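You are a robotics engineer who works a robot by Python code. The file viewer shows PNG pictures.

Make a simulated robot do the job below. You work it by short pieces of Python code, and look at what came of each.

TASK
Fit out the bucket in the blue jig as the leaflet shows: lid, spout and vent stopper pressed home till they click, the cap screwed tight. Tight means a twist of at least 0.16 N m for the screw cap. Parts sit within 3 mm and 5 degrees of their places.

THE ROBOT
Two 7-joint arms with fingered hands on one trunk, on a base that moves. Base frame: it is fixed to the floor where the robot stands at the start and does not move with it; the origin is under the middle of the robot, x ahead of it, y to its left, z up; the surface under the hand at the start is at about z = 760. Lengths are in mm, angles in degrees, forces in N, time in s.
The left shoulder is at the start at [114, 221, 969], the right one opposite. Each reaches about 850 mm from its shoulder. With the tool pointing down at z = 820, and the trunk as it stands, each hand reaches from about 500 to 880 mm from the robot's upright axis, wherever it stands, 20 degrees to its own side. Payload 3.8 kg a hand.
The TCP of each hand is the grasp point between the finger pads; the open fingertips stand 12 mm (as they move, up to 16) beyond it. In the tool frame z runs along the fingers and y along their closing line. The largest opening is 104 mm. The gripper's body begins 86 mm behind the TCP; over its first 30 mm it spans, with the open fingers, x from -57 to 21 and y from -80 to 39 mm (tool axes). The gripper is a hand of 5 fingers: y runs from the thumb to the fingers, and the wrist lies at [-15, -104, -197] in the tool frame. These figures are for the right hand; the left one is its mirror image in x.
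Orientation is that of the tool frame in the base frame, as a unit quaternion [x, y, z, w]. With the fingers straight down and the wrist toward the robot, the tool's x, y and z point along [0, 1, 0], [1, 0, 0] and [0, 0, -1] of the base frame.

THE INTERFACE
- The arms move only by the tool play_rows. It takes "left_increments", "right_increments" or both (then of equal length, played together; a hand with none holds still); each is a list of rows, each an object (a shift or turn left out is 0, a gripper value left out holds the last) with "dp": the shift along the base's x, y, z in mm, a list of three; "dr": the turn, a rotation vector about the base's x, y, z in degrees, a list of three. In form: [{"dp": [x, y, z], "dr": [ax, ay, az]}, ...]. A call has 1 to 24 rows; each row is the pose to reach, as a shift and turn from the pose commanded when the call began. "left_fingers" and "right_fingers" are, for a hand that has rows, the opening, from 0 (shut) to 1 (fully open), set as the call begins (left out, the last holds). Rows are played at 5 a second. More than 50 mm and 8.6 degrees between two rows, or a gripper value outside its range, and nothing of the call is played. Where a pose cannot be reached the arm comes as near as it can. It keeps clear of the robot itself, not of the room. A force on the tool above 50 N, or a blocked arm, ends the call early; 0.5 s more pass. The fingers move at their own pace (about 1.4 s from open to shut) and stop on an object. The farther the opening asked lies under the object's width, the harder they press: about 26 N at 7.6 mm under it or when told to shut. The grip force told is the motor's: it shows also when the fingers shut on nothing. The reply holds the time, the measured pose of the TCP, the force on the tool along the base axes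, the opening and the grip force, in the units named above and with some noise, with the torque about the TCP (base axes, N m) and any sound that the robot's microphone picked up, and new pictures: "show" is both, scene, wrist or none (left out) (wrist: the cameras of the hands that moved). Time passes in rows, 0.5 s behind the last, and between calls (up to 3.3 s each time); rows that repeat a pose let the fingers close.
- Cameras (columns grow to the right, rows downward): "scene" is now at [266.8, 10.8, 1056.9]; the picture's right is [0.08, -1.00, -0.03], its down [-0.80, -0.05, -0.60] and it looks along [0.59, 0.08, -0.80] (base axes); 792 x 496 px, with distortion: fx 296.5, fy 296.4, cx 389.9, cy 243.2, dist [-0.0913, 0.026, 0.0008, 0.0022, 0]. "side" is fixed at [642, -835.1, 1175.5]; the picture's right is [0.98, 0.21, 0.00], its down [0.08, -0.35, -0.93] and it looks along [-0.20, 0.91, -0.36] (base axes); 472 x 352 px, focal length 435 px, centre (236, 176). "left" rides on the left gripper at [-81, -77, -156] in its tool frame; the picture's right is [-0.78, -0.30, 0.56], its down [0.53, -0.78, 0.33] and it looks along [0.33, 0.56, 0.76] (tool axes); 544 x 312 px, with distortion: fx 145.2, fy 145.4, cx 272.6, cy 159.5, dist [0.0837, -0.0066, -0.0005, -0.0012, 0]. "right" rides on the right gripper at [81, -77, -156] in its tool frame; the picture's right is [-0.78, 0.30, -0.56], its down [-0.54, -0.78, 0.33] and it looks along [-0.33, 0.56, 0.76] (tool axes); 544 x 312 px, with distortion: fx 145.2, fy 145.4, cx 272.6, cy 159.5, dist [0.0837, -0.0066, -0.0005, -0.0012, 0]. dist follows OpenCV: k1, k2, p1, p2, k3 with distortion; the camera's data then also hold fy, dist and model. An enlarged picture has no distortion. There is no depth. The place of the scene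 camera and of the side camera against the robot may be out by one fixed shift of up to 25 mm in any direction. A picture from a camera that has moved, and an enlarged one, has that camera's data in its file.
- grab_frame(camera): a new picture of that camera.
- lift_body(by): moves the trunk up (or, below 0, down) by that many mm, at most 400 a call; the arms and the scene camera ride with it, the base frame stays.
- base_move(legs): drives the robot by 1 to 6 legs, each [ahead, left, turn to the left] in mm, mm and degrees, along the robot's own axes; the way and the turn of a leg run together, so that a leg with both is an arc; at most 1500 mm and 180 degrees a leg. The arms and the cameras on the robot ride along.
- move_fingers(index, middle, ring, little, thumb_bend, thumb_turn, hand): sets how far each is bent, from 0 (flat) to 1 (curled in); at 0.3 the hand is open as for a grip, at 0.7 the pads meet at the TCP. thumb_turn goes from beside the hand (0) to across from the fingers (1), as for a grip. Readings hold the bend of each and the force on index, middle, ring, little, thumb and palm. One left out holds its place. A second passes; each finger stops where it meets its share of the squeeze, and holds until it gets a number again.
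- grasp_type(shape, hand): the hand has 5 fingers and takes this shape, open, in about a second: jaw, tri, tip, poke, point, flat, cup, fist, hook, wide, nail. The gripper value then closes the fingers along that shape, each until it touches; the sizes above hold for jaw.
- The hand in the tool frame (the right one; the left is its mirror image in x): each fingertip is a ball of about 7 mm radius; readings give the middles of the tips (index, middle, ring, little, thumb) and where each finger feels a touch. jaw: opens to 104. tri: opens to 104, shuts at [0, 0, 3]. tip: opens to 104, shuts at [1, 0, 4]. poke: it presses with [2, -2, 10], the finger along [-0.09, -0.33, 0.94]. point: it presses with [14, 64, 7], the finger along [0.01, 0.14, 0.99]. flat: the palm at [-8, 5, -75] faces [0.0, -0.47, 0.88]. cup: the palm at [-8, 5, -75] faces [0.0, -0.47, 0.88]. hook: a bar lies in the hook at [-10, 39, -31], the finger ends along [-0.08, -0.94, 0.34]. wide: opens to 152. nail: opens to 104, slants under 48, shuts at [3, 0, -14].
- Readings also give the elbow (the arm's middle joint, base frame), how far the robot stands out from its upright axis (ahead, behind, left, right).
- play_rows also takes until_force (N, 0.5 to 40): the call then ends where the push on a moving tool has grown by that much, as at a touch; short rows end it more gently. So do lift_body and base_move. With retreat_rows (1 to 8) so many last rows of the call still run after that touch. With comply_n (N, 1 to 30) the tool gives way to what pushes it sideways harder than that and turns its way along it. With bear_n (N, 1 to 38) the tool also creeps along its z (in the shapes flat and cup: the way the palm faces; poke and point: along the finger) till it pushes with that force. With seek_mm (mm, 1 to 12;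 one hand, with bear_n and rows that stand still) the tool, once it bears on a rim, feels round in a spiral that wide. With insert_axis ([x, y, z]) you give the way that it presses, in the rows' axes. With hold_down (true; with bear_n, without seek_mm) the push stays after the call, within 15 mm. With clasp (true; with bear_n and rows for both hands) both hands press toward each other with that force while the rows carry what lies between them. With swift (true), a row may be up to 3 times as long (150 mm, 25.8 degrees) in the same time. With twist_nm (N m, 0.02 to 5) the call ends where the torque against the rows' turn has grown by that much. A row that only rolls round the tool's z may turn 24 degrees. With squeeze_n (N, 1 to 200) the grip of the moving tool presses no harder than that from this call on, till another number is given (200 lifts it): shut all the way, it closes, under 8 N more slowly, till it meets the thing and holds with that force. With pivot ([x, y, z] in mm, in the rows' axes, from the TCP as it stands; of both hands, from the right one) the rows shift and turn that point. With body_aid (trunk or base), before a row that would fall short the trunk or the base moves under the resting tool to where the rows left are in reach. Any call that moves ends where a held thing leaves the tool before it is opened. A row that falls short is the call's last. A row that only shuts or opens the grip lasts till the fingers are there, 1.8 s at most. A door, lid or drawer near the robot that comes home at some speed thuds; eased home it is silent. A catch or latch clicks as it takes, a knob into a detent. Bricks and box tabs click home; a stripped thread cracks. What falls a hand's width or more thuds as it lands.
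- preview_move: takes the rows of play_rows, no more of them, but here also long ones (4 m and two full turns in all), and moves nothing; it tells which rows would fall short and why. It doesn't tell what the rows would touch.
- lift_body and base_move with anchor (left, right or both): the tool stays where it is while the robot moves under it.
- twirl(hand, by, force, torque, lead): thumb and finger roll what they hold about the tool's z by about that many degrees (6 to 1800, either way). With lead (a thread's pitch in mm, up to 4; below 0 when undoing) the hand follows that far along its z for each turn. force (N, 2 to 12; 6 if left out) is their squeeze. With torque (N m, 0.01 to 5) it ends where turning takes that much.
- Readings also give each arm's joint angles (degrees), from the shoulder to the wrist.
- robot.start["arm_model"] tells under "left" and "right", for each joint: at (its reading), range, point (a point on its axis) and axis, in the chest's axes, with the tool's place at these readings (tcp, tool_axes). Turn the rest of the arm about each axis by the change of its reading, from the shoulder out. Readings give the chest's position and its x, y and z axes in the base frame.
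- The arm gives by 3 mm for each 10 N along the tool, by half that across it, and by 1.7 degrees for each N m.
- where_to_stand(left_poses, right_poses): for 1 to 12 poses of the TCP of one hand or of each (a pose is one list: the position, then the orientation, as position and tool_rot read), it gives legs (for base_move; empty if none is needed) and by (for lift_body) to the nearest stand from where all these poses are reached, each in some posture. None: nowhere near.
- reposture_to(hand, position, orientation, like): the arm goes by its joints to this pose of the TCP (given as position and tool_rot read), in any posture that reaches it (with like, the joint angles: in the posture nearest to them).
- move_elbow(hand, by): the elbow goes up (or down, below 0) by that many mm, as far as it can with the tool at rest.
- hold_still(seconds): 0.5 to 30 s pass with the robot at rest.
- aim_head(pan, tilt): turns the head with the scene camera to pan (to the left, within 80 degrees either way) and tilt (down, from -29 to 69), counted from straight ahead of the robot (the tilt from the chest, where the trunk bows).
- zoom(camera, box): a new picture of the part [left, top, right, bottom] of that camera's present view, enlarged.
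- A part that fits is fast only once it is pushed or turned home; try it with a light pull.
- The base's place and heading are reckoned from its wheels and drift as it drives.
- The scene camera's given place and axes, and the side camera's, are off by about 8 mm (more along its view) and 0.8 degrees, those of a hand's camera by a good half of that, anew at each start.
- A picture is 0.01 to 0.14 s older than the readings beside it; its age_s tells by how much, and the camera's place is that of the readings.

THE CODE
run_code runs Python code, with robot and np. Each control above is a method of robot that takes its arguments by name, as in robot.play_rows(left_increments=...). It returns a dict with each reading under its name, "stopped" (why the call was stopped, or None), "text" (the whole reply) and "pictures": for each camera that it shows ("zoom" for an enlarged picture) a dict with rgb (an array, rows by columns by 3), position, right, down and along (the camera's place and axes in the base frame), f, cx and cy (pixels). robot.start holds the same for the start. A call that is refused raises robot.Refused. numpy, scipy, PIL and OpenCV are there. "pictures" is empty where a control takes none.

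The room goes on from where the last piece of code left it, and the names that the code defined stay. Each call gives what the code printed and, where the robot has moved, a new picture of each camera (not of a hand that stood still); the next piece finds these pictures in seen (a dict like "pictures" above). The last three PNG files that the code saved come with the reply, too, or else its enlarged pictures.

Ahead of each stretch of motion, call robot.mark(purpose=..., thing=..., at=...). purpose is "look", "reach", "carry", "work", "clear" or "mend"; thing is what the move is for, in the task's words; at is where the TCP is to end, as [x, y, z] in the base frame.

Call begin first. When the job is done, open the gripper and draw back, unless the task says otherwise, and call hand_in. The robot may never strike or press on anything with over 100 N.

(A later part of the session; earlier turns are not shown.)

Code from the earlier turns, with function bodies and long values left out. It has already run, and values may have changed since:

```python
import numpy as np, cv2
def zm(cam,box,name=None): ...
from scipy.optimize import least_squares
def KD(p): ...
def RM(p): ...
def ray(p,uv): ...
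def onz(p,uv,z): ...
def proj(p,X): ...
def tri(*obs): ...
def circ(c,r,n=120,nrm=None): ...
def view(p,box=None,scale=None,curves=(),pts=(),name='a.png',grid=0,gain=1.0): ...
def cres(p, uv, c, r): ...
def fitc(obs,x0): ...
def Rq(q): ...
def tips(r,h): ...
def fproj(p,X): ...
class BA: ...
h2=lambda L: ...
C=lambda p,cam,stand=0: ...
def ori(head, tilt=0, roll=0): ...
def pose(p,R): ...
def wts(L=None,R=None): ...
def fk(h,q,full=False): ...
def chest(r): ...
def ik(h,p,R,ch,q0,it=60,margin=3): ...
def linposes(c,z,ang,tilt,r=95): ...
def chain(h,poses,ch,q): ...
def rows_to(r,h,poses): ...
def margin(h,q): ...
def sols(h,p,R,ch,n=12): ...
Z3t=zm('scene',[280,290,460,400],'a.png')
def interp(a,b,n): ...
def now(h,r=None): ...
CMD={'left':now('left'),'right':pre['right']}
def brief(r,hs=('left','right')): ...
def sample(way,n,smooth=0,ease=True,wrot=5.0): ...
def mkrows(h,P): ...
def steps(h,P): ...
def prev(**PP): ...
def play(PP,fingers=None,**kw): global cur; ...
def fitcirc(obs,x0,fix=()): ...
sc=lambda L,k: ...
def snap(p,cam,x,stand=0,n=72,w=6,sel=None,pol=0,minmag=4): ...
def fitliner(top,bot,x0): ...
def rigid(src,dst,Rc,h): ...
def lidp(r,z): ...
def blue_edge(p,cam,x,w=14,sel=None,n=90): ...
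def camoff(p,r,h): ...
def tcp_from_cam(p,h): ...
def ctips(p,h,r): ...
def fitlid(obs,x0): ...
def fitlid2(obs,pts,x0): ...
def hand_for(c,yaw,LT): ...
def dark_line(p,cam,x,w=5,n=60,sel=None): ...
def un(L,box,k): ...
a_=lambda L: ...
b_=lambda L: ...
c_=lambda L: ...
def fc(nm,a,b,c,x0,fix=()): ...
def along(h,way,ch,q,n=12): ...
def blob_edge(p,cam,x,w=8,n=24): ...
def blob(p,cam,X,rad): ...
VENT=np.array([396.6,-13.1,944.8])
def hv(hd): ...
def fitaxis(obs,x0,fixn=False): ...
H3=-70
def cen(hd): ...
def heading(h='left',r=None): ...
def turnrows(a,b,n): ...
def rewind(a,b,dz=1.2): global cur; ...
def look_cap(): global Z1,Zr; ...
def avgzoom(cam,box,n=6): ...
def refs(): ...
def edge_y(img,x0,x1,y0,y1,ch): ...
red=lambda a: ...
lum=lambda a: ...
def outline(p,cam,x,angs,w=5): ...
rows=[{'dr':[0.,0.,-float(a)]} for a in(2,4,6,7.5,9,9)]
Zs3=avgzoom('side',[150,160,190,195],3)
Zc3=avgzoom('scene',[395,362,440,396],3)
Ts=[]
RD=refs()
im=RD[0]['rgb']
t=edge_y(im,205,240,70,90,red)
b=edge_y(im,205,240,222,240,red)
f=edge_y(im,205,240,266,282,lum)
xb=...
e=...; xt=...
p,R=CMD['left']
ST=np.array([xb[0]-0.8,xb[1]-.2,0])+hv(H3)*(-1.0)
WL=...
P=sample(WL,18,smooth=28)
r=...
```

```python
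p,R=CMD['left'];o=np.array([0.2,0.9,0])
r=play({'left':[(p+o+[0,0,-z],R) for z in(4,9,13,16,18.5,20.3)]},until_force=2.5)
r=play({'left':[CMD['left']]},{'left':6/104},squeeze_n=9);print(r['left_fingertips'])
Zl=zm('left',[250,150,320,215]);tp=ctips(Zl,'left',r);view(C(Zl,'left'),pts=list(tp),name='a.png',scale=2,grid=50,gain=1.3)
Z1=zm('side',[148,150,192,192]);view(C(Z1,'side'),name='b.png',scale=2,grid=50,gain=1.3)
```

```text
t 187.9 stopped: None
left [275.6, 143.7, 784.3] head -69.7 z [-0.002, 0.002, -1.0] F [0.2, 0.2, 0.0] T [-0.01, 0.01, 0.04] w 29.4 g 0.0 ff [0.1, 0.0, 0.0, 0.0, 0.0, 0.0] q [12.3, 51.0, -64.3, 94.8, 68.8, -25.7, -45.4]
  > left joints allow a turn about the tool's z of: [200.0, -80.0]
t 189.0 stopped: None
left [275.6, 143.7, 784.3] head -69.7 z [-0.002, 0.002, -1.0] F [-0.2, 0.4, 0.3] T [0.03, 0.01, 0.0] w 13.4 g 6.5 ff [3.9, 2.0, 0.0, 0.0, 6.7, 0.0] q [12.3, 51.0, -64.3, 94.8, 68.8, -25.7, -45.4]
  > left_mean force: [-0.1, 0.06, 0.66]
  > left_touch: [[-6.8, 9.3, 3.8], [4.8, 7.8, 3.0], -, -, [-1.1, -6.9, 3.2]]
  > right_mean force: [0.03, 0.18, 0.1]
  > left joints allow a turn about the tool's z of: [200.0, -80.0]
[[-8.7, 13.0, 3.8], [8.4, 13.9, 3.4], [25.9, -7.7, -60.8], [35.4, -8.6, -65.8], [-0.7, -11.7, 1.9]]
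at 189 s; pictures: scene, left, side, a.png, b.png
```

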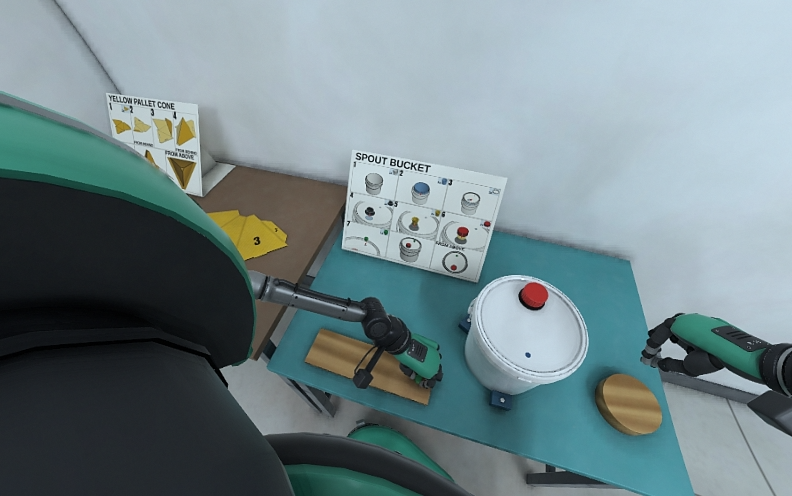

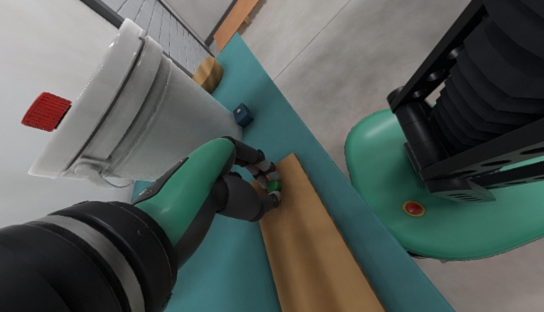

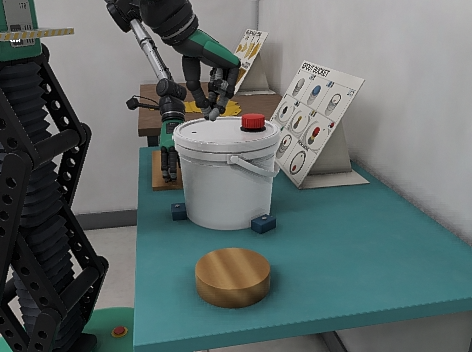

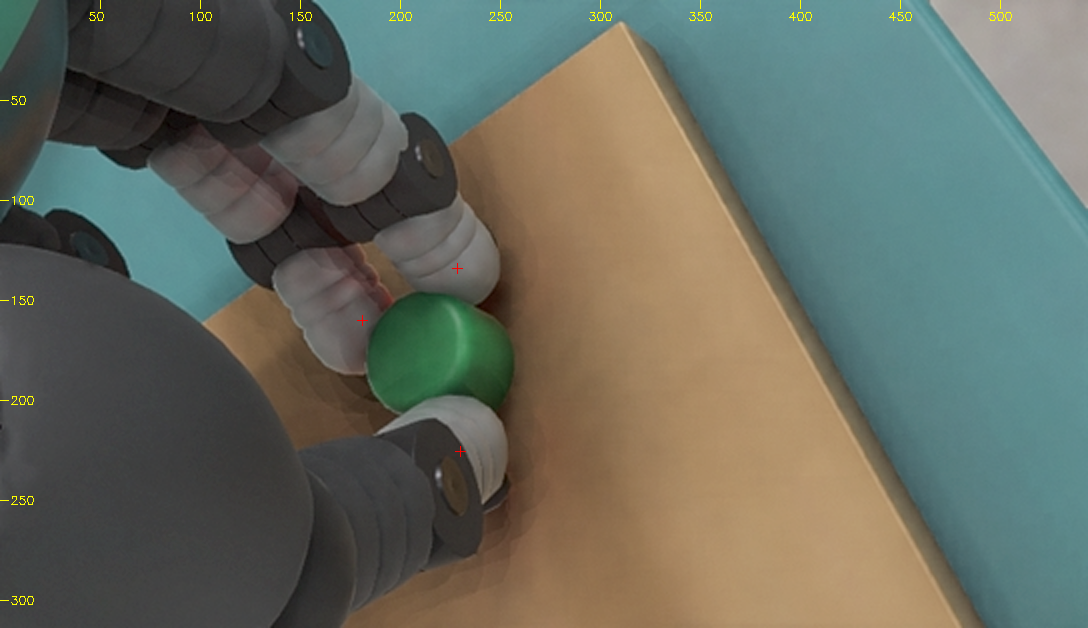

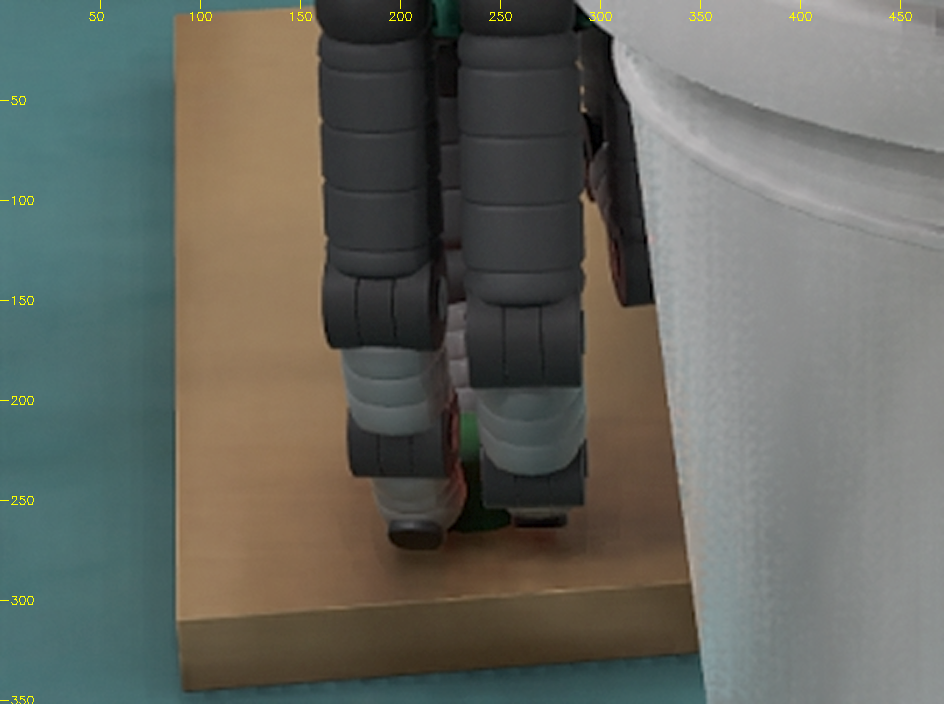

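```python
robot.mark(purpose="carry", thing="vent stopper", at=[394,-8,960])
p,R=CMD['left']
r=play({'left':[(p+[0,0,z],R) for z in(3,7,12,18,25,32)]});print(r['left_fingertips'])
Zl=zm('left',[250,150,320,215]);view(C(Zl,'left'),name='a.png',scale=2,grid=50,gain=1.3)
Z1=zm('side',[148,150,192,192]);view(C(Z1,'side'),name='b.png',scale=2,grid=50,gain=1.3)
V1=zm('side',[172,110,222,150]);V2=zm('scene',[505,338,550,372]);V3=zm('right',[155,92,200,132],'c.png')
ob=[]
for p_,c in((V1,'side'),(V2,'scene'),(V3,'right')):
    u,e=blob(p_,c,VENT+[-2,5,0],5);ob.append((C(p_,c),u));print(c,u,e,onz(C(p_,c),u,944.9))
VENT,e=tri(*ob);print(VENT,e)
```

```text
t 190.6 stopped: None
left [276.5, 144.2, 815.6] head -69.7 z [-0.002, 0.002, -1.0] F [0.4, -0.3, -1.1] T [0.04, 0.0, -0.01] w 14.4 g 6.0 ff [2.8, 1.7, 0.1, 0.1, 4.4, 0.0] q [12.0, 54.9, -62.5, 102.0, 65.1, -28.3, -39.3]
  > left_touch: [[-6.0, 8.9, 4.1], [5.0, 7.5, 2.8], -, -, [-1.8, -6.9, 2.7]]
  > left joints allow a turn about the tool's z of: [210.0, -100.0]
[[-9.0, 13.8, 4.0], [8.4, 13.9, 3.4], [25.0, -4.6, -65.4], [37.6, -4.5, -69.3], [-0.7, -13.1, 2.0]]
side [211.1 197.1] [-0.3 -2.3] [394.   -6.5 944.9]
scene [395.4 243.9] [-13.4  -3.3] [393.8  -6.6 944.9]
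right [250.4 127.6] [-9.2  2.8] [393.   -9.  944.9]
[393.8  -7.2 944.4] [0.8 0.7 1.3]
at 191 s; pictures: scene, left, side, a.png, b.png, c.png
```

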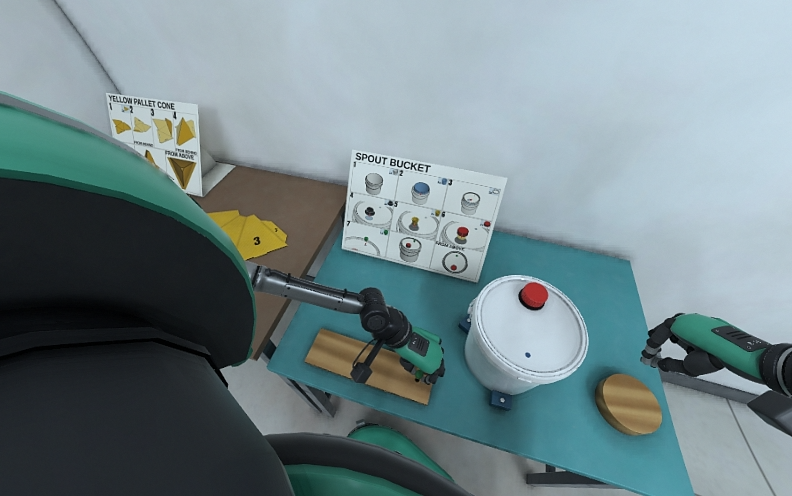

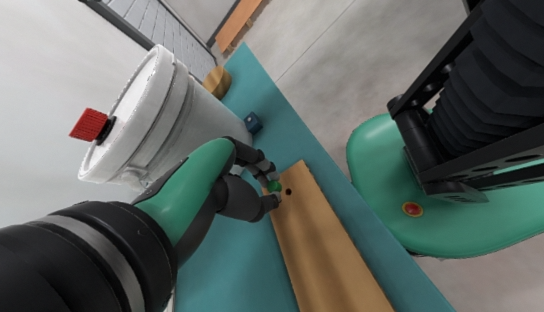

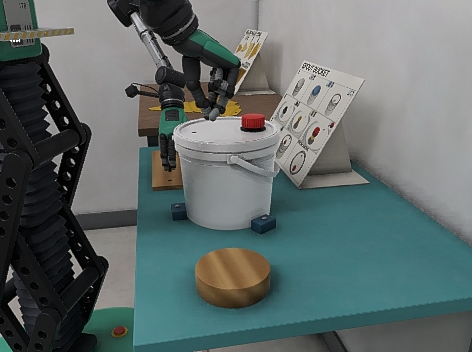

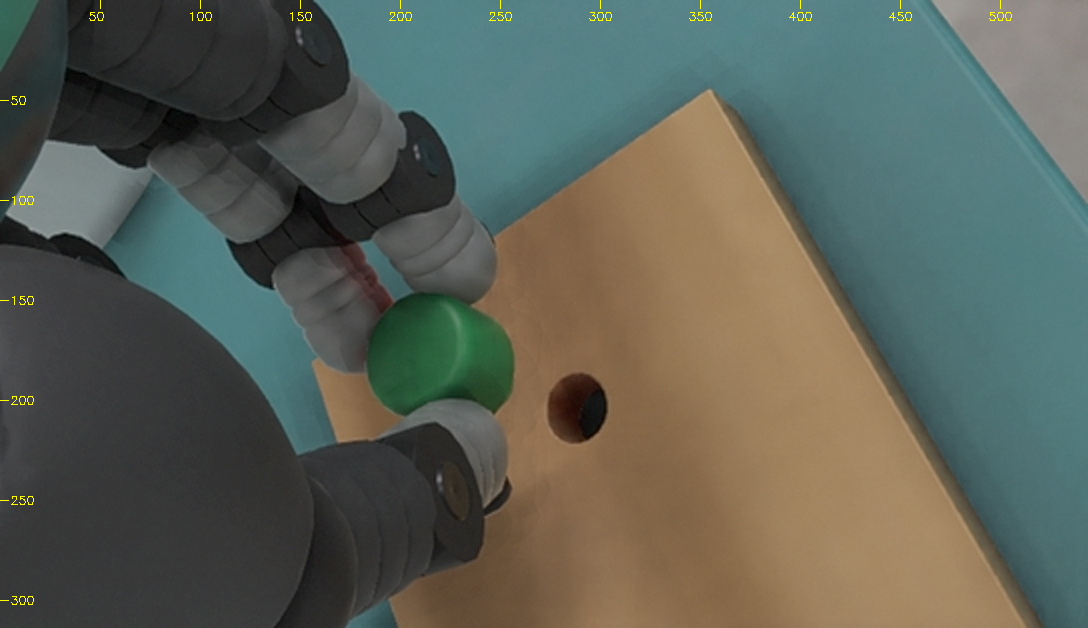

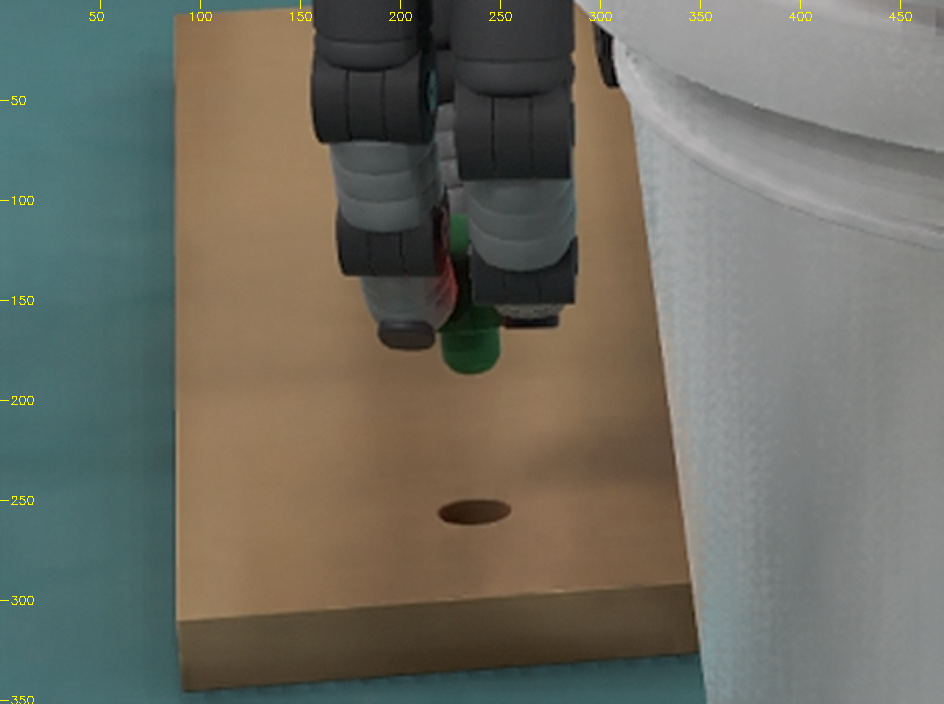

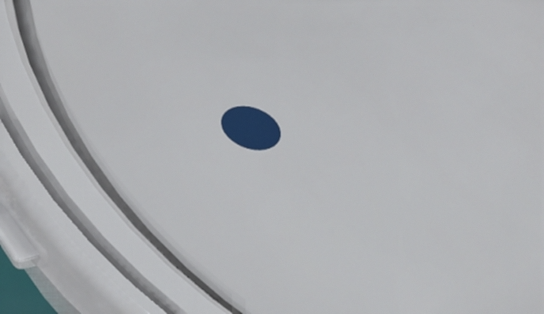

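```python
VENT=np.array([393.8,-7.0,944.6])
vt=np.r_[VENT[:2],0]-hv(H3)*1.0
way=[CMD['left'],(CMD['left'][0]+[3,-2,70],ori(H3)),(np.array([300,118,990.]),ori(H3)),(vt+[-10,12,990],ori(H3)),(vt+[0,0,971],ori(H3))]
P=sample(way,14,smooth=22)
if prev(left=P):
    r=play({'left':P});print(r['left_fingertips'])
    V1=zm('side',[172,100,222,145]);view(C(V1,'side'),curves=[circ(VENT,4.8)],name='a.png',scale=2,grid=50,gain=1.4)
    V3=zm('right',[155,80,205,128]);view(C(V3,'right'),curves=[circ(VENT,4.8)],name='b.png',scale=2,grid=50,gain=1.4)
    V2=zm('scene',[505,330,555,370]);view(C(V2,'scene'),curves=[circ(VENT,4.8)],name='c.png',scale=1.3,grid=50,gain=1.4)
```

```text
{'left': (14, (np.float64(30.2), np.float64(0.0)))} every row is in reach
t 193.9 stopped: None
left [393.6, -5.7, 972.5] head -69.7 z [-0.007, -0.005, -1.0] F [-0.1, 0.7, -0.3] T [-0.02, 0.0, 0.0] w 14.5 g 8.1 ff [3.9, 2.4, 0.1, 0.0, 5.8, 0.0] q [35.2, 33.0, -60.1, 102.6, 56.6, -57.3, -16.5]
  > left_touch: [[-6.6, 9.2, 3.7], [5.1, 7.7, 2.2], -, -, [-1.1, -6.8, 0.9]]
  > left joints allow a turn about the tool's z of: [160.0, -130.0]
[[-9.3, 13.2, 3.1], [9.7, 12.0, 2.7], [25.0, -4.6, -65.4], [37.6, -4.5, -69.3], [-0.7, -13.1, 2.0]]
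at 194 s; pictures: scene, left, side, a.png, b.png, c.png
```

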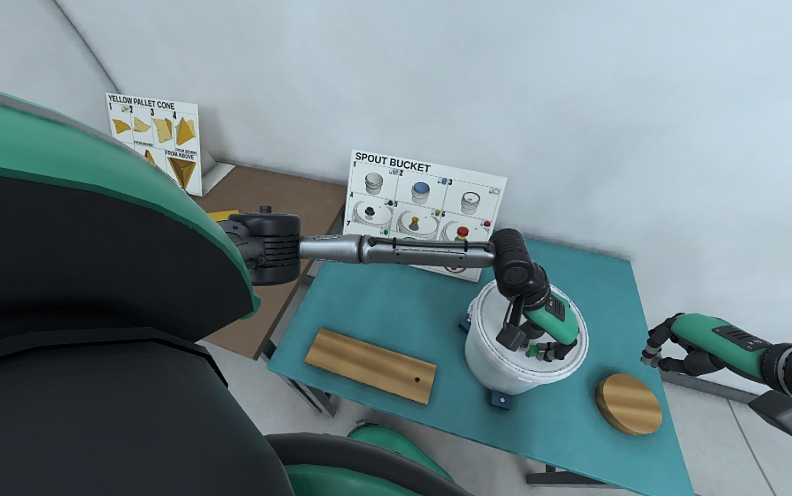

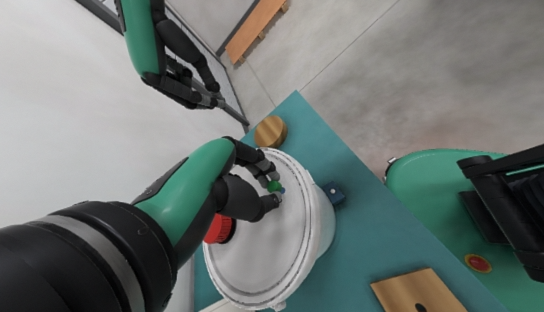

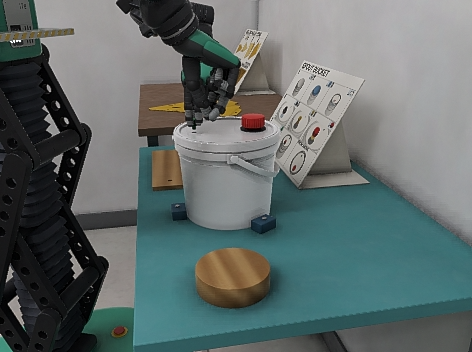

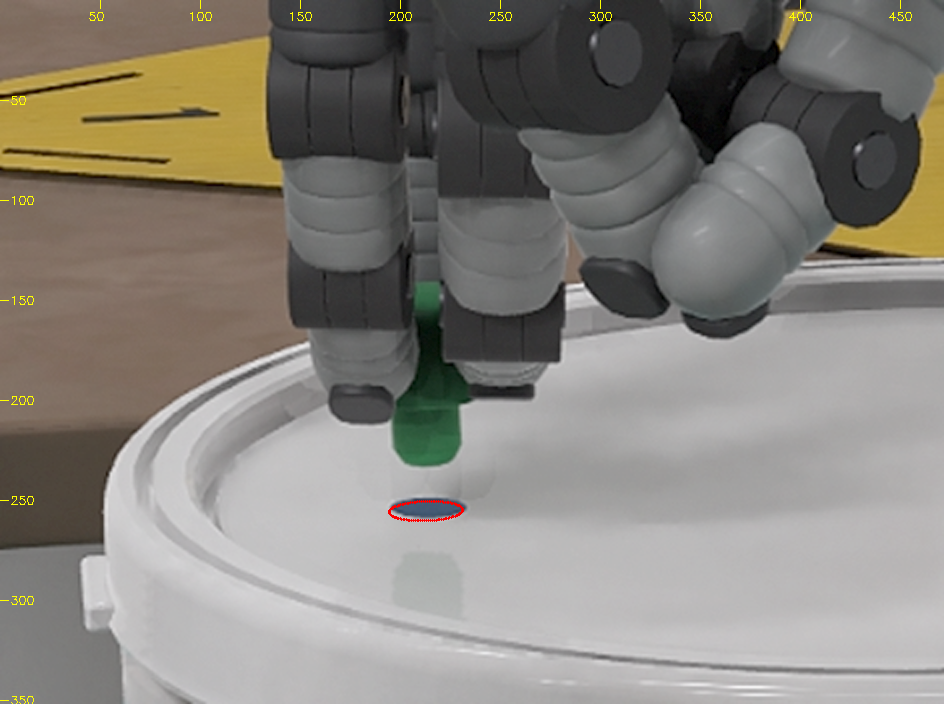

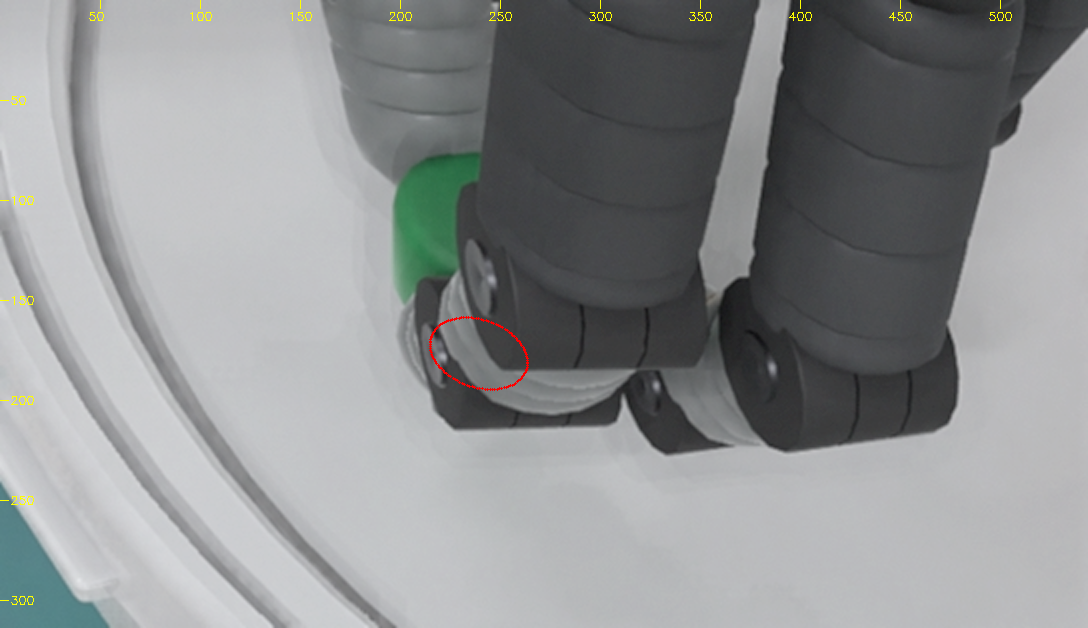

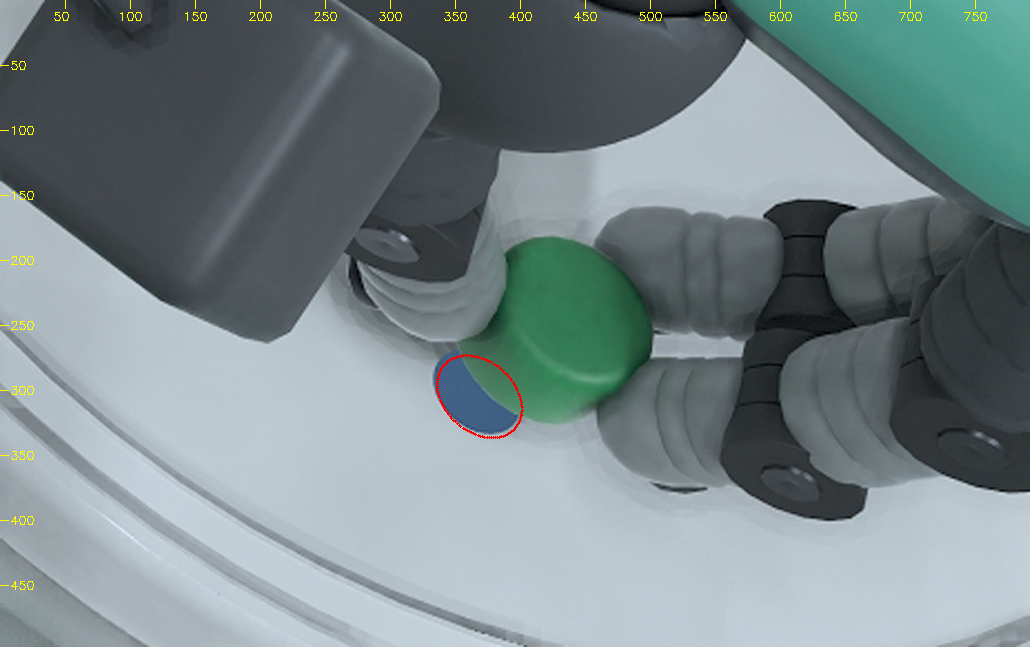

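```python
print(CMD['left'][0], now('left'))
print(VENT)
V1=zm('side',[172,100,222,145],'V1.png')
V2=zm('scene',[505,330,555,370],'V2.png')
V3=zm('left',[250,150,320,215],'V3.png')
```

```text
<lambda> (p, cam, stand=0)
[393.5  -6.1 971. ] (array([393.6,  -5.7, 972.5]), Rotation.from_matrix(array([[ 0.9,  0.3, -0. ],
                            [ 0.3, -0.9, -0. ],
                            [-0. ,  0. , -1. ]])))
[393.8  -7.  944.6]
at 194 s; pictures: V1.png, V2.png, V3.png
```

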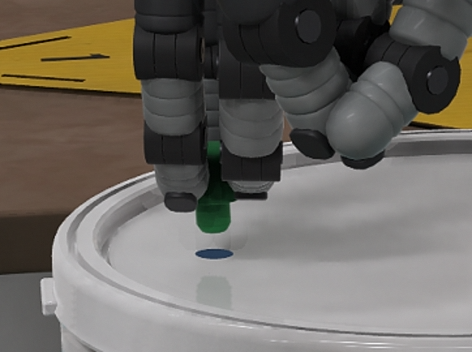

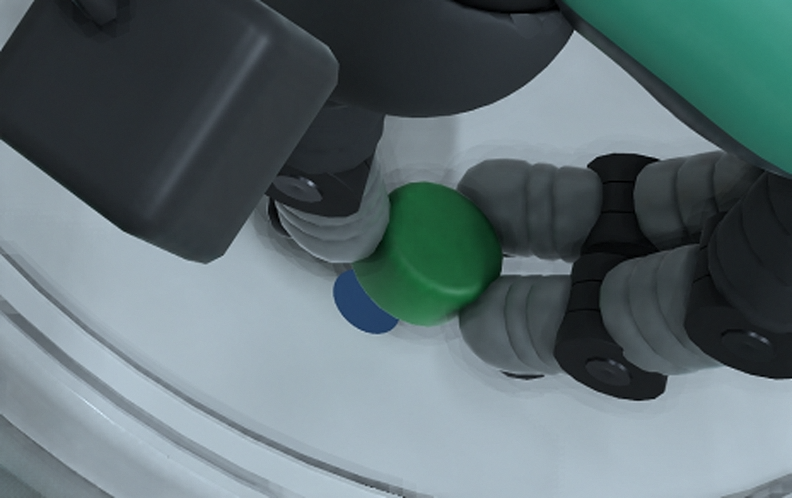

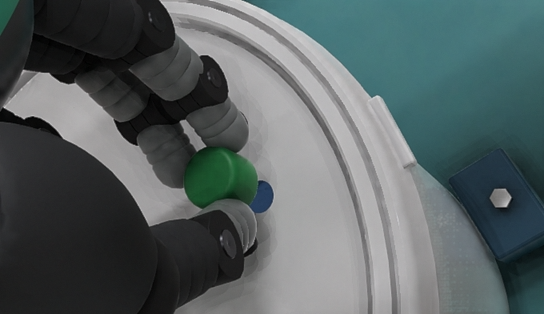

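```python
for V,c in ((V1,'side'),(V2,'scene'),(V3,'left')):
    p=C(V,c)
    print(c,{k:(np.round(v,3) if k!='rgb' and not isinstance(v,str) and v is not None else None) for k,v in p.items()})
```

```text
side {'position': array([ 657.4, -832.9, 1180.3]), 'right': array([ 1. ,  0.2, -0. ]), 'down': array([ 0.1, -0.4, -0.9]), 'along': array([-0.2,  0.9, -0.4]), 'f': np.float64(3401.2), 'cx': np.float64(541.1), 'cy': np.float64(594.5), 'age_s': np.float64(0.088), 'rgb': None, '_R': array([[ 1. ,  0.2, -0. ],
       [ 0.1, -0.4, -0.9],
       [-0.2,  0.9, -0.4]])}
scene {'position': array([  91.4,   65.9, 1477.6]), 'right': array([ 0.6, -0.8, -0. ]), 'down': array([-0.6, -0.5, -0.6]), 'along': array([ 0.5,  0.4, -0.8]), 'f': np.float64(3407.8), 'cx': np.float64(-1261.2), 'cy': np.float64(-1016.0), 'age_s': np.float64(0.086), 'rgb': None, '_R': array([[ 0.6, -0.8, -0. ],
       [-0.6, -0.5, -0.6],
       [ 0.5,  0.4, -0.8]])}
left {'position': array([ 286.1,   37.9, 1131.6]), 'right': array([-0.8,  0. , -0.5]), 'down': array([ 0.2,  0.9, -0.3]), 'along': array([ 0.5, -0.4, -0.8]), 'f': np.float64(708.2), 'cx': np.float64(212.3), 'cy': np.float64(46.3), 'age_s': np.float64(0.091), 'rgb': None, '_R': array([[-0.8,  0. , -0.5],
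       [ 0.2,  0.9, -0.3],
       [ 0.5, -0.4, -0.8]])}
at 194 s; pictures: none, as the robot has not moved
```

```python
Z1=avgzoom('side',[172,100,222,145]);Z2=avgzoom('scene',[505,330,555,370]);Z3=avgzoom('left',[268,170,310,204])
ps={'side':C(Z1,'side'),'scene':C(Z2,'scene'),'left':C(Z3,'left')}
masks={}
for c,p in ps.items():
    im=p['rgb'].astype(float);R,G,Bl=im[...,0],im[...,1],im[...,2]
    blue=((Bl-R)>25)&((Bl-G)>14)&(R<120)
    green=((G-R)>14)&((G-Bl)>10)&(R<125)
    out=[]
    for m in (blue,green):
        n,lab,st,ce=cv2.connectedComponentsWithStats(cv2.morphologyEx(m.astype(np.uint8),cv2.MORPH_OPEN,np.ones((3,3),np.uint8)))
        uv=proj(p,np.array([VENT+[0,0,8]]))[0]
        ids=[i for i in range(1,n) if st[i,4]>100]
        i=min(ids,key=lambda i:np.linalg.norm(ce[i]-uv))
        out.append(lab==i)
    masks[c]=out
    # hole edge points that border on the white lid
    b,g=out
    cs=cv2.findContours(b.astype(np.uint8),cv2.RETR_EXTERNAL,cv2.CHAIN_APPROX_NONE)[0][0][:,0,:]
    gd=cv2.dilate(g.astype(np.uint8),np.ones((11,11),np.uint8))>0
    lum=im.mean(2)
    mx=cv2.dilate(lum,np.ones((9,9)))
    k=[q for q in cs if not gd[q[1],q[0]] and mx[q[1],q[0]]>115]
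    P=onz(p,np.array(k,float),VENT[2])
    s=least_squares(lambda x:np.linalg.norm(P[:,:2]-x[:2],axis=1)-x[2],[VENT[0],VENT[1],4.8])
    s2=least_squares(lambda x:np.linalg.norm(P[:,:2]-x[:2],axis=1)-4.6,[VENT[0],VENT[1]])
    print(c,len(k),s.x.round(2),s2.x.round(2),np.std(s.fun).round(2))
    masks[c].append(s.x if c!='left' else np.r_[s2.x,4.6])
for c,p in ps.items():
    h=masks[c][2]
    view(p,curves=[circ([h[0],h[1],VENT[2]],h[2],40),circ([h[0],h[1],VENT[2]+6.7],4.3,40),circ([h[0],h[1],VENT[2]+15.5],8.8,60),circ([h[0],h[1],VENT[2]+27.5],8.8,60)],name=f'F_{c}.png',gain=1.3)
```

```text
side 73 [393.6  -5.4   4.4] [393.6  -5.4] 0.3
scene 95 [394.3  -6.5   5. ] [393.8  -6.4] 0.04
left 98 [391.3  -8.1   4.8] [391.1  -8. ] 0.08
at 194 s; pictures: F_side.png, F_scene.png, F_left.png
```

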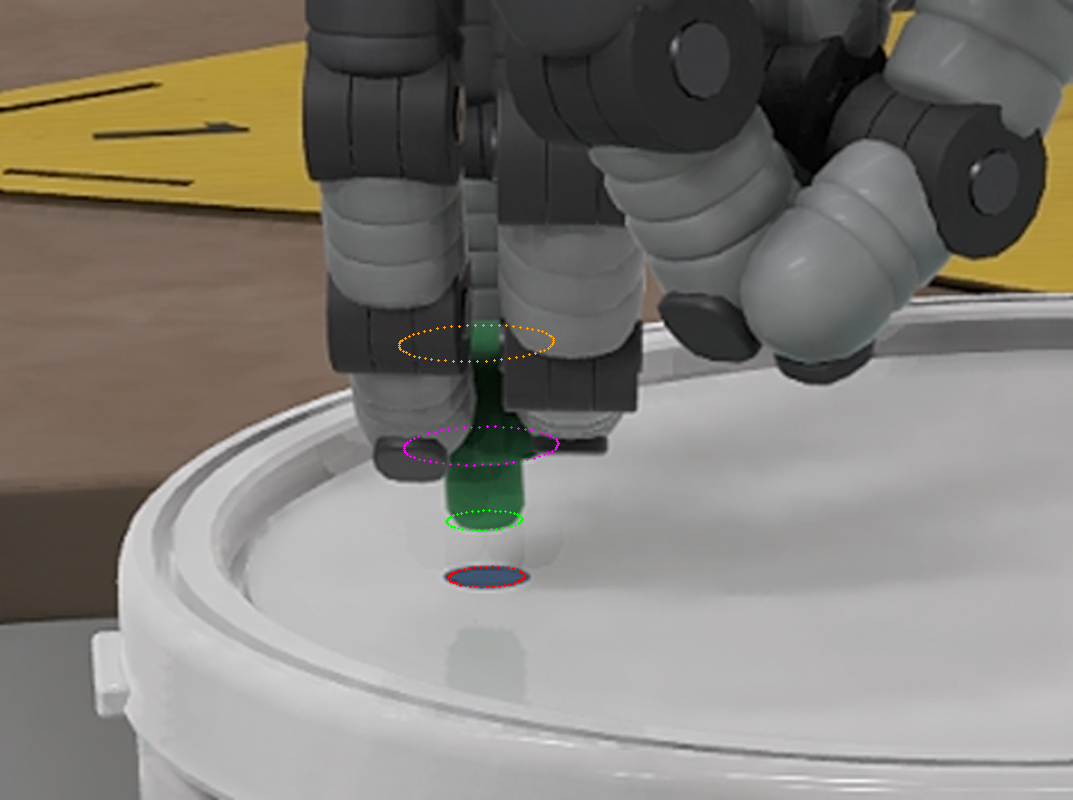

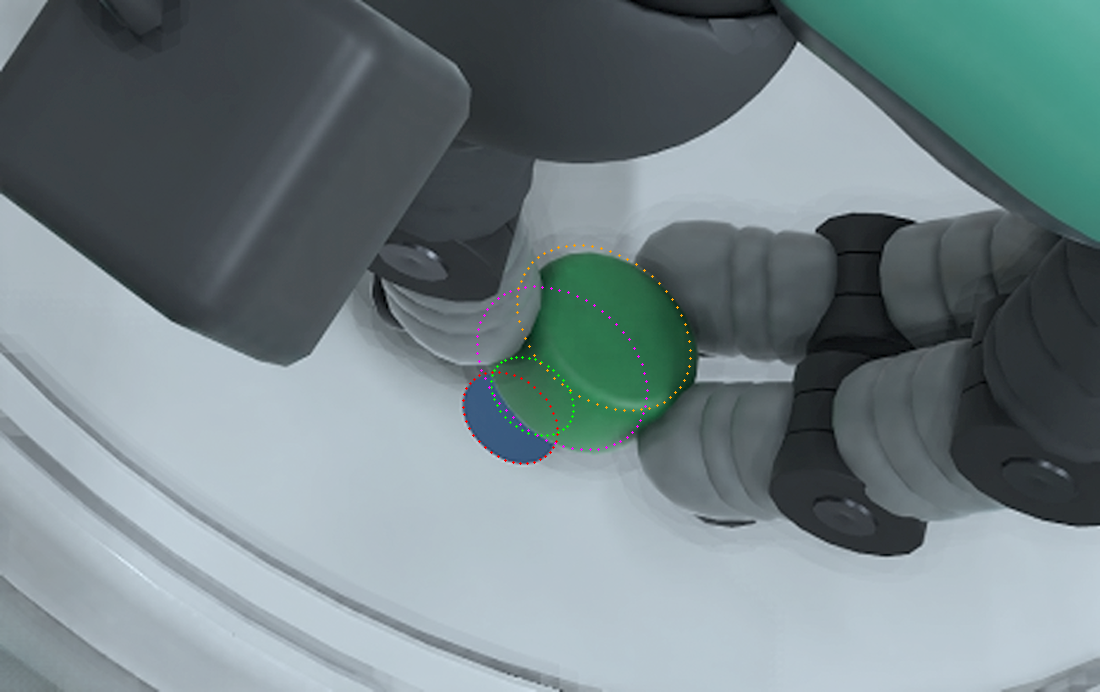

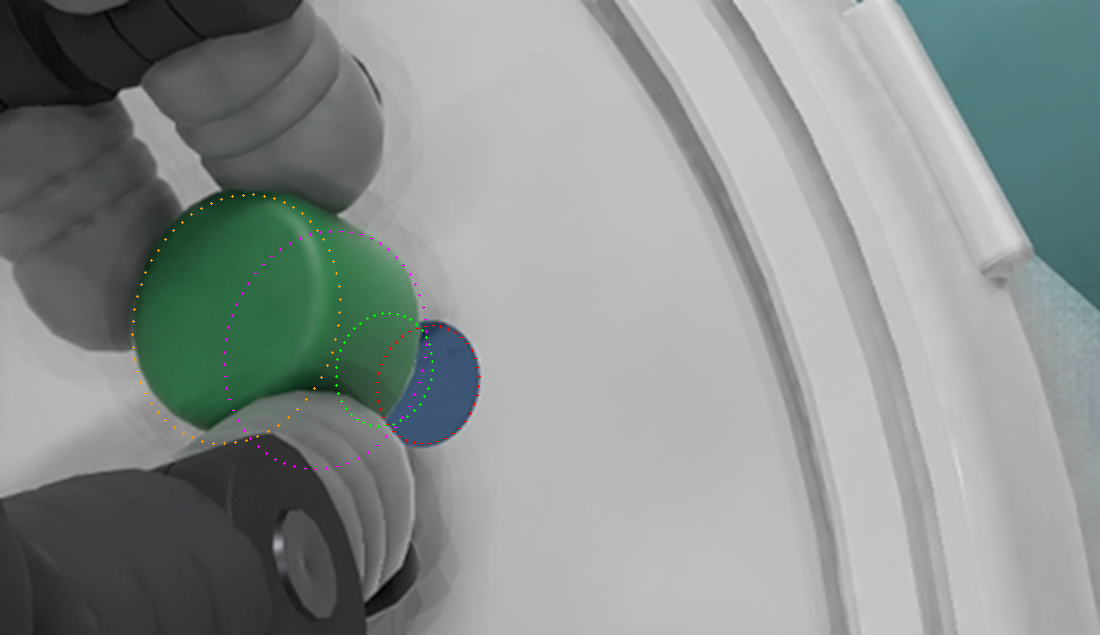

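```python
p0,R0=CMD['left']
robot.mark(purpose="carry",thing="vent stopper",at=[393.5,-5.5,957])
P=[(np.array([393.5,-5.5,z]),R0) for z in (968.5,966,964,962.5,961,959.5,958,956.5,955,954)]
r=play({'left':P},until_force=3)
print(r['text'][:1500])
V1=zm('side',[172,100,222,145],'V1.png')
V2=zm('scene',[505,330,555,370],'V2.png')
V3=zm('left',[262,165,316,210],'V3.png')
```

```text
t 196.3 stopped: stopped in row 10 (left hand): the force on the tool changed by as much as was asked; the commanded pose now lies on the row's line, as far along as the tool got
left [393.5, -5.1, 957.8] head -69.7 z [-0.007, -0.005, -1.0] F [-0.7, 0.0, 1.5] T [0.02, 0.0, -0.01] w 12.3 g 8.7 ff [4.2, 2.5, 0.0, 0.1, 7.0, 0.1] q [34.4, 32.4, -60.6, 100.7, 56.2, -55.6, -17.6]
  > left_touch: [[-6.0, 8.1, 3.0], [5.0, 8.1, 2.4], -, -, [0.0, -7.3, 2.4]]
  > left joints allow a turn about the tool's z of: [160.0, -130.0]
  > stopped in row 10 (left hand): the force on the tool changed by as much as was asked; the commanded pose now lies on the row's line, as far along as the tool got
time_s: 196.3
left_position: [393.5, -5.1, 957.8]
left_tool_rot: [0.984, 0.176, -0.004, 0.002]
left_force: [-0.7, 0.0, 1.5]
left_ft_torque: [0.02, 0.0, -0.01]
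left_gripper_width: 12.3
left_grip_force: 8.7
left_shape: tri
left_bend: [0.66, 0.68, 1.0, 1.0, 0.66, 1.0]
left_finger forces: [4.2, 2.5, 0.0, 0.1, 7.0, 0.1]
left_fingertips: [[-9.3, 13.2, 3.1], [9.9, 11.2, 2.1], [25.0, -4.6, -65.4], [37.6, -4.5, -69.3], [0.0, -12.7, 2.9]]
left_touch: [[-6.0, 8.1, 3.0], [5.0, 8.1, 2.4], -, -, [0.0, -7.3, 2.4]]
left_joint angles: [34.4, 32.4, -60.6, 100.7, 56.2, -55.6, -17.6]
left_elbow: [168.0, 357.5, 1168.0]
right_position: [469.0, -160.9, 1021.4]
right_tool_rot: [0.344, 0.939, 0.0, 0.001]
right_force: [0.8, 0.1, -0.2]
right_ft_torque: [0.0, 0.0, 0.0]
right_gripper_width: 0.0
right_grip_force: 15.2
right_shape: tri
right_bend: [0.71, 0.72, 1.0, 1.0, 0.73, 1.0]
right_finger forces: [0.0, 0.0, 0.0, 0.0, 0.0, 0.0]
right_fingertips: [[8.6, 2.5, 4.9], [-8.2, 1.0, 2.7], [-25.0, -4.2, -66.5], [-37.1, -5.2, -71.5], [1.2, -2.4, 1.2]]
right_joint angles: [36.3, 52.3, -49.3, 103.1, 67.6, -54.6, -13.1]
right_elbow: [141.0, -438.2, 1230.1]
left joints allow a turn about the tool's z of: [160.0, -130.0]
trunk travel left (down, up): [-445.0, 12.0]
robot x, y, heading: [4.0, 1.4, -0.2]
stands out: [531.0, 316.0, 432.0, 517.0]
chest position: [-29.3, -0.0, 1375.3]
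chest axes: [[1.0, 0.0, -0.0007], [0.0, 1.0, 0.0], [0.0007, 0.0, 1.0]]
head pan, tilt: [40.1, 50.1]
stopped in row 10 (left hand): the forc
at 196 s; pictures: scene, left, side, V1.png, V2.png, V3.png
```

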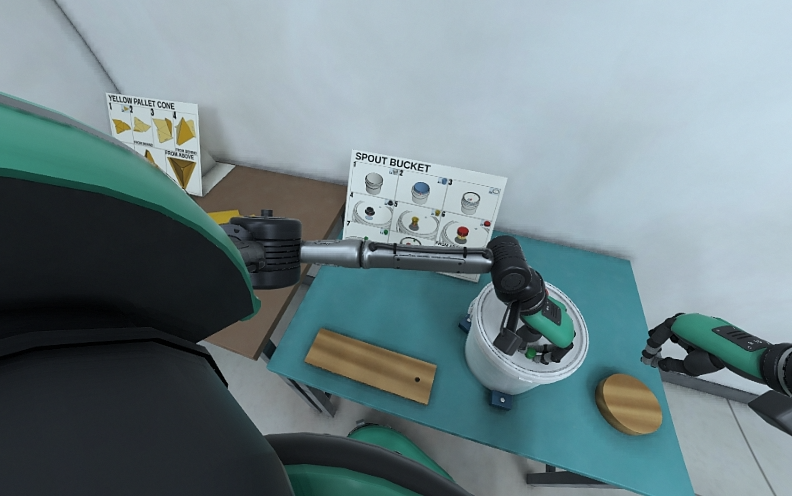

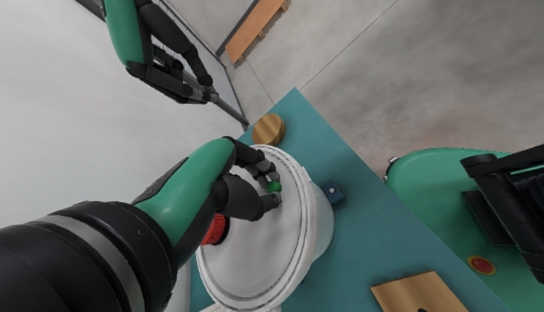

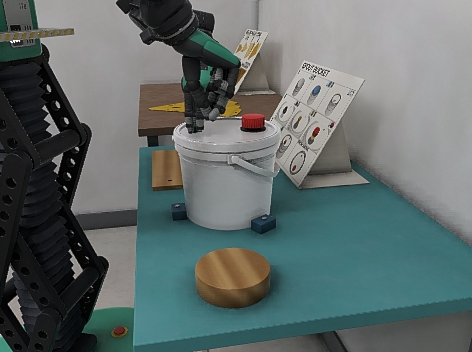

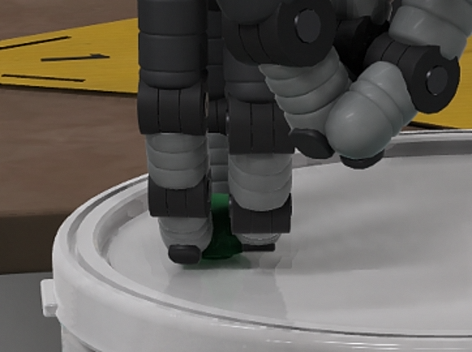

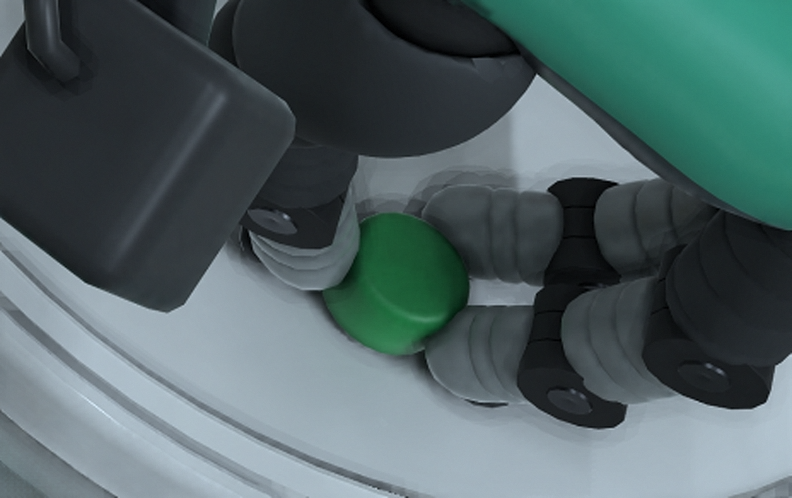

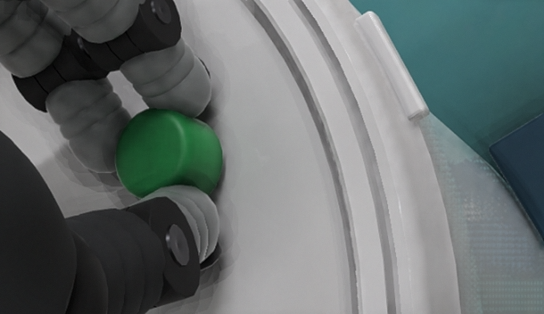

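```python
p0,R0=CMD['left']
robot.mark(purpose="work",thing="vent stopper",at=[393.5,-5.2,956.5])
r=robot.play_rows(left_increments=[{"dp":[0,0,0]}]*7,squeeze_n=15,bear_n=18)
cur=r;CMD['left']=now('left',r);brief(r,['left'])
print(r['text'][-700:])
V1=zm('side',[172,100,222,145],'V1.png')
V2=zm('scene',[505,330,555,370],'V2.png')
V3=zm('left',[262,165,316,210],'V3.png')
```

```text
t 197.9 stopped: None
left [394.6, -6.8, 957.1] head -69.7 z [-0.003, -0.007, -1.0] F [-3.3, 4.4, 19.2] T [0.17, 0.15, -0.03] w 11.1 g 14.8 ff [11.8, 4.3, 0.0, 0.1, 29.1, 0.1] q [34.4, 32.2, -60.6, 100.3, 56.1, -55.4, -17.9]
  > left_mean force: [-2.74, 3.12, 14.97]
  > left_touch: [[-6.6, 9.8, 6.2], [4.4, 7.1, 4.0], -, -, [-2.0, -11.3, 7.2]]
  > right_mean force: [0.21, 0.06, 0.14]
  > left joints allow a turn about the tool's z of: [160.0, -130.0]
  > heard: snap
ip_force: 14.7
right_shape: tri
right_bend: [0.71, 0.72, 1.0, 1.0, 0.73, 1.0]
right_finger forces: [0.0, 0.0, 0.0, 0.0, 0.0, 0.0]
right_fingertips: [[8.6, 2.5, 4.9], [-8.2, 1.0, 2.7], [-25.0, -4.2, -66.5], [-37.1, -5.2, -71.5], [1.2, -2.4, 1.2]]
right_joint angles: [36.3, 52.3, -49.3, 103.1, 67.6, -54.6, -13.1]
right_elbow: [141.0, -438.2, 1230.1]
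left joints allow a turn about the tool's z of: [160.0, -130.0]
trunk travel left (down, up): [-445.0, 12.0]
robot x, y, heading: [4.0, 1.4, -0.2]
stands out: [530.0, 316.0, 431.0, 517.0]
chest position: [-31.5, 1.9, 1374.7]
chest axes: [[1.0, 0.0001, 0.0008], [-0.0001, 1.0, -0.0006], [-0.0008, 0.0006, 1.0]]
head pan, tilt: [40.1, 50.1]
heard: snap
at 198 s; pictures: scene, side, V1.png, V2.png, V3.png
```

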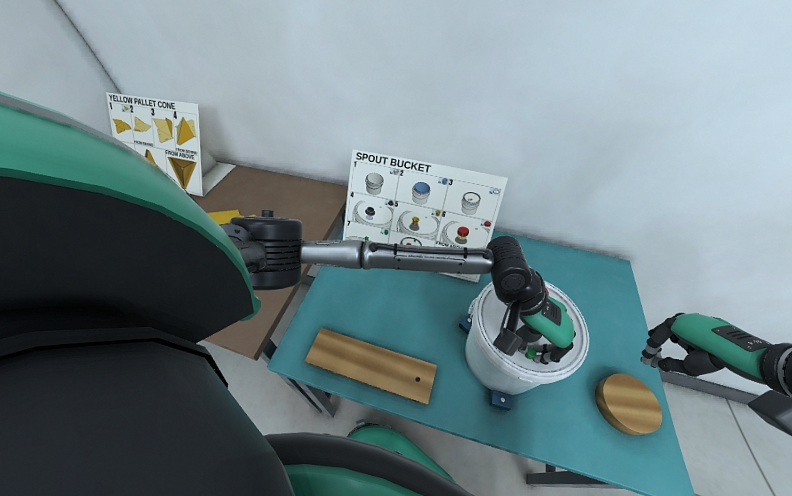

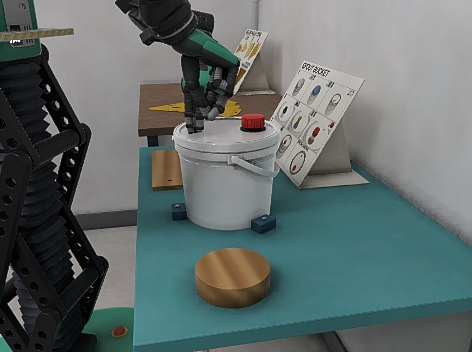

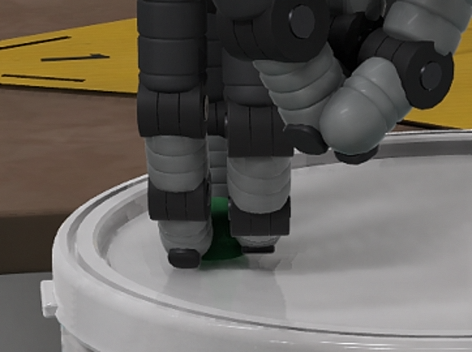

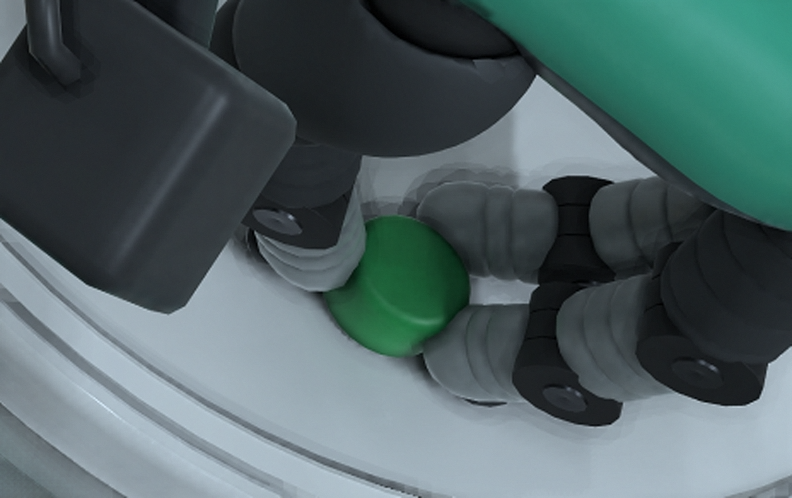

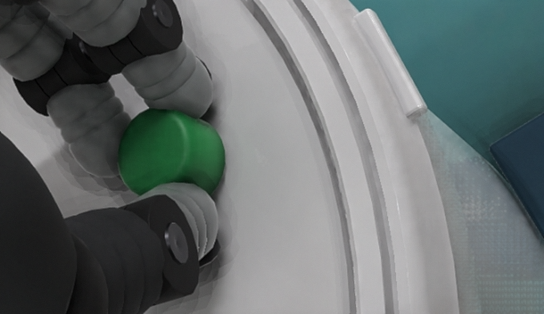

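```python
robot.mark(purpose="work",thing="vent stopper",at=[394,-6,958])
r=robot.play_rows(left_increments=[{"dp":[0,0,z]} for z in (2,4,5.5,6,6,6)],squeeze_n=9)
cur=r;CMD['left']=now('left',r);brief(r,['left'])
V1=zm('side',[172,100,222,145],'V1.png')
V2=zm('scene',[505,330,555,370],'V2.png')
```

```text
t 199.2 stopped: None
left [394.6, -6.5, 957.3] head -69.9 z [-0.005, -0.007, -1.0] F [0.2, 1.6, 6.5] T [0.05, 0.01, -0.05] w 11.1 g 9.2 ff [6.7, 2.9, 0.0, 0.0, 16.7, 0.1] q [34.3, 32.4, -60.5, 100.5, 56.1, -55.5, -17.8]
  > left_mean force: [-1.33, 1.57, 6.89]
  > left_touch: [[-7.3, 10.0, 4.8], [4.7, 8.5, 2.8], -, -, [-1.8, -9.7, 6.4]]
  > right_mean force: [-0.19, 0.31, 0.01]
  > left joints allow a turn about the tool's z of: [160.0, -130.0]
at 199 s; pictures: scene, side, V1.png, V2.png
```

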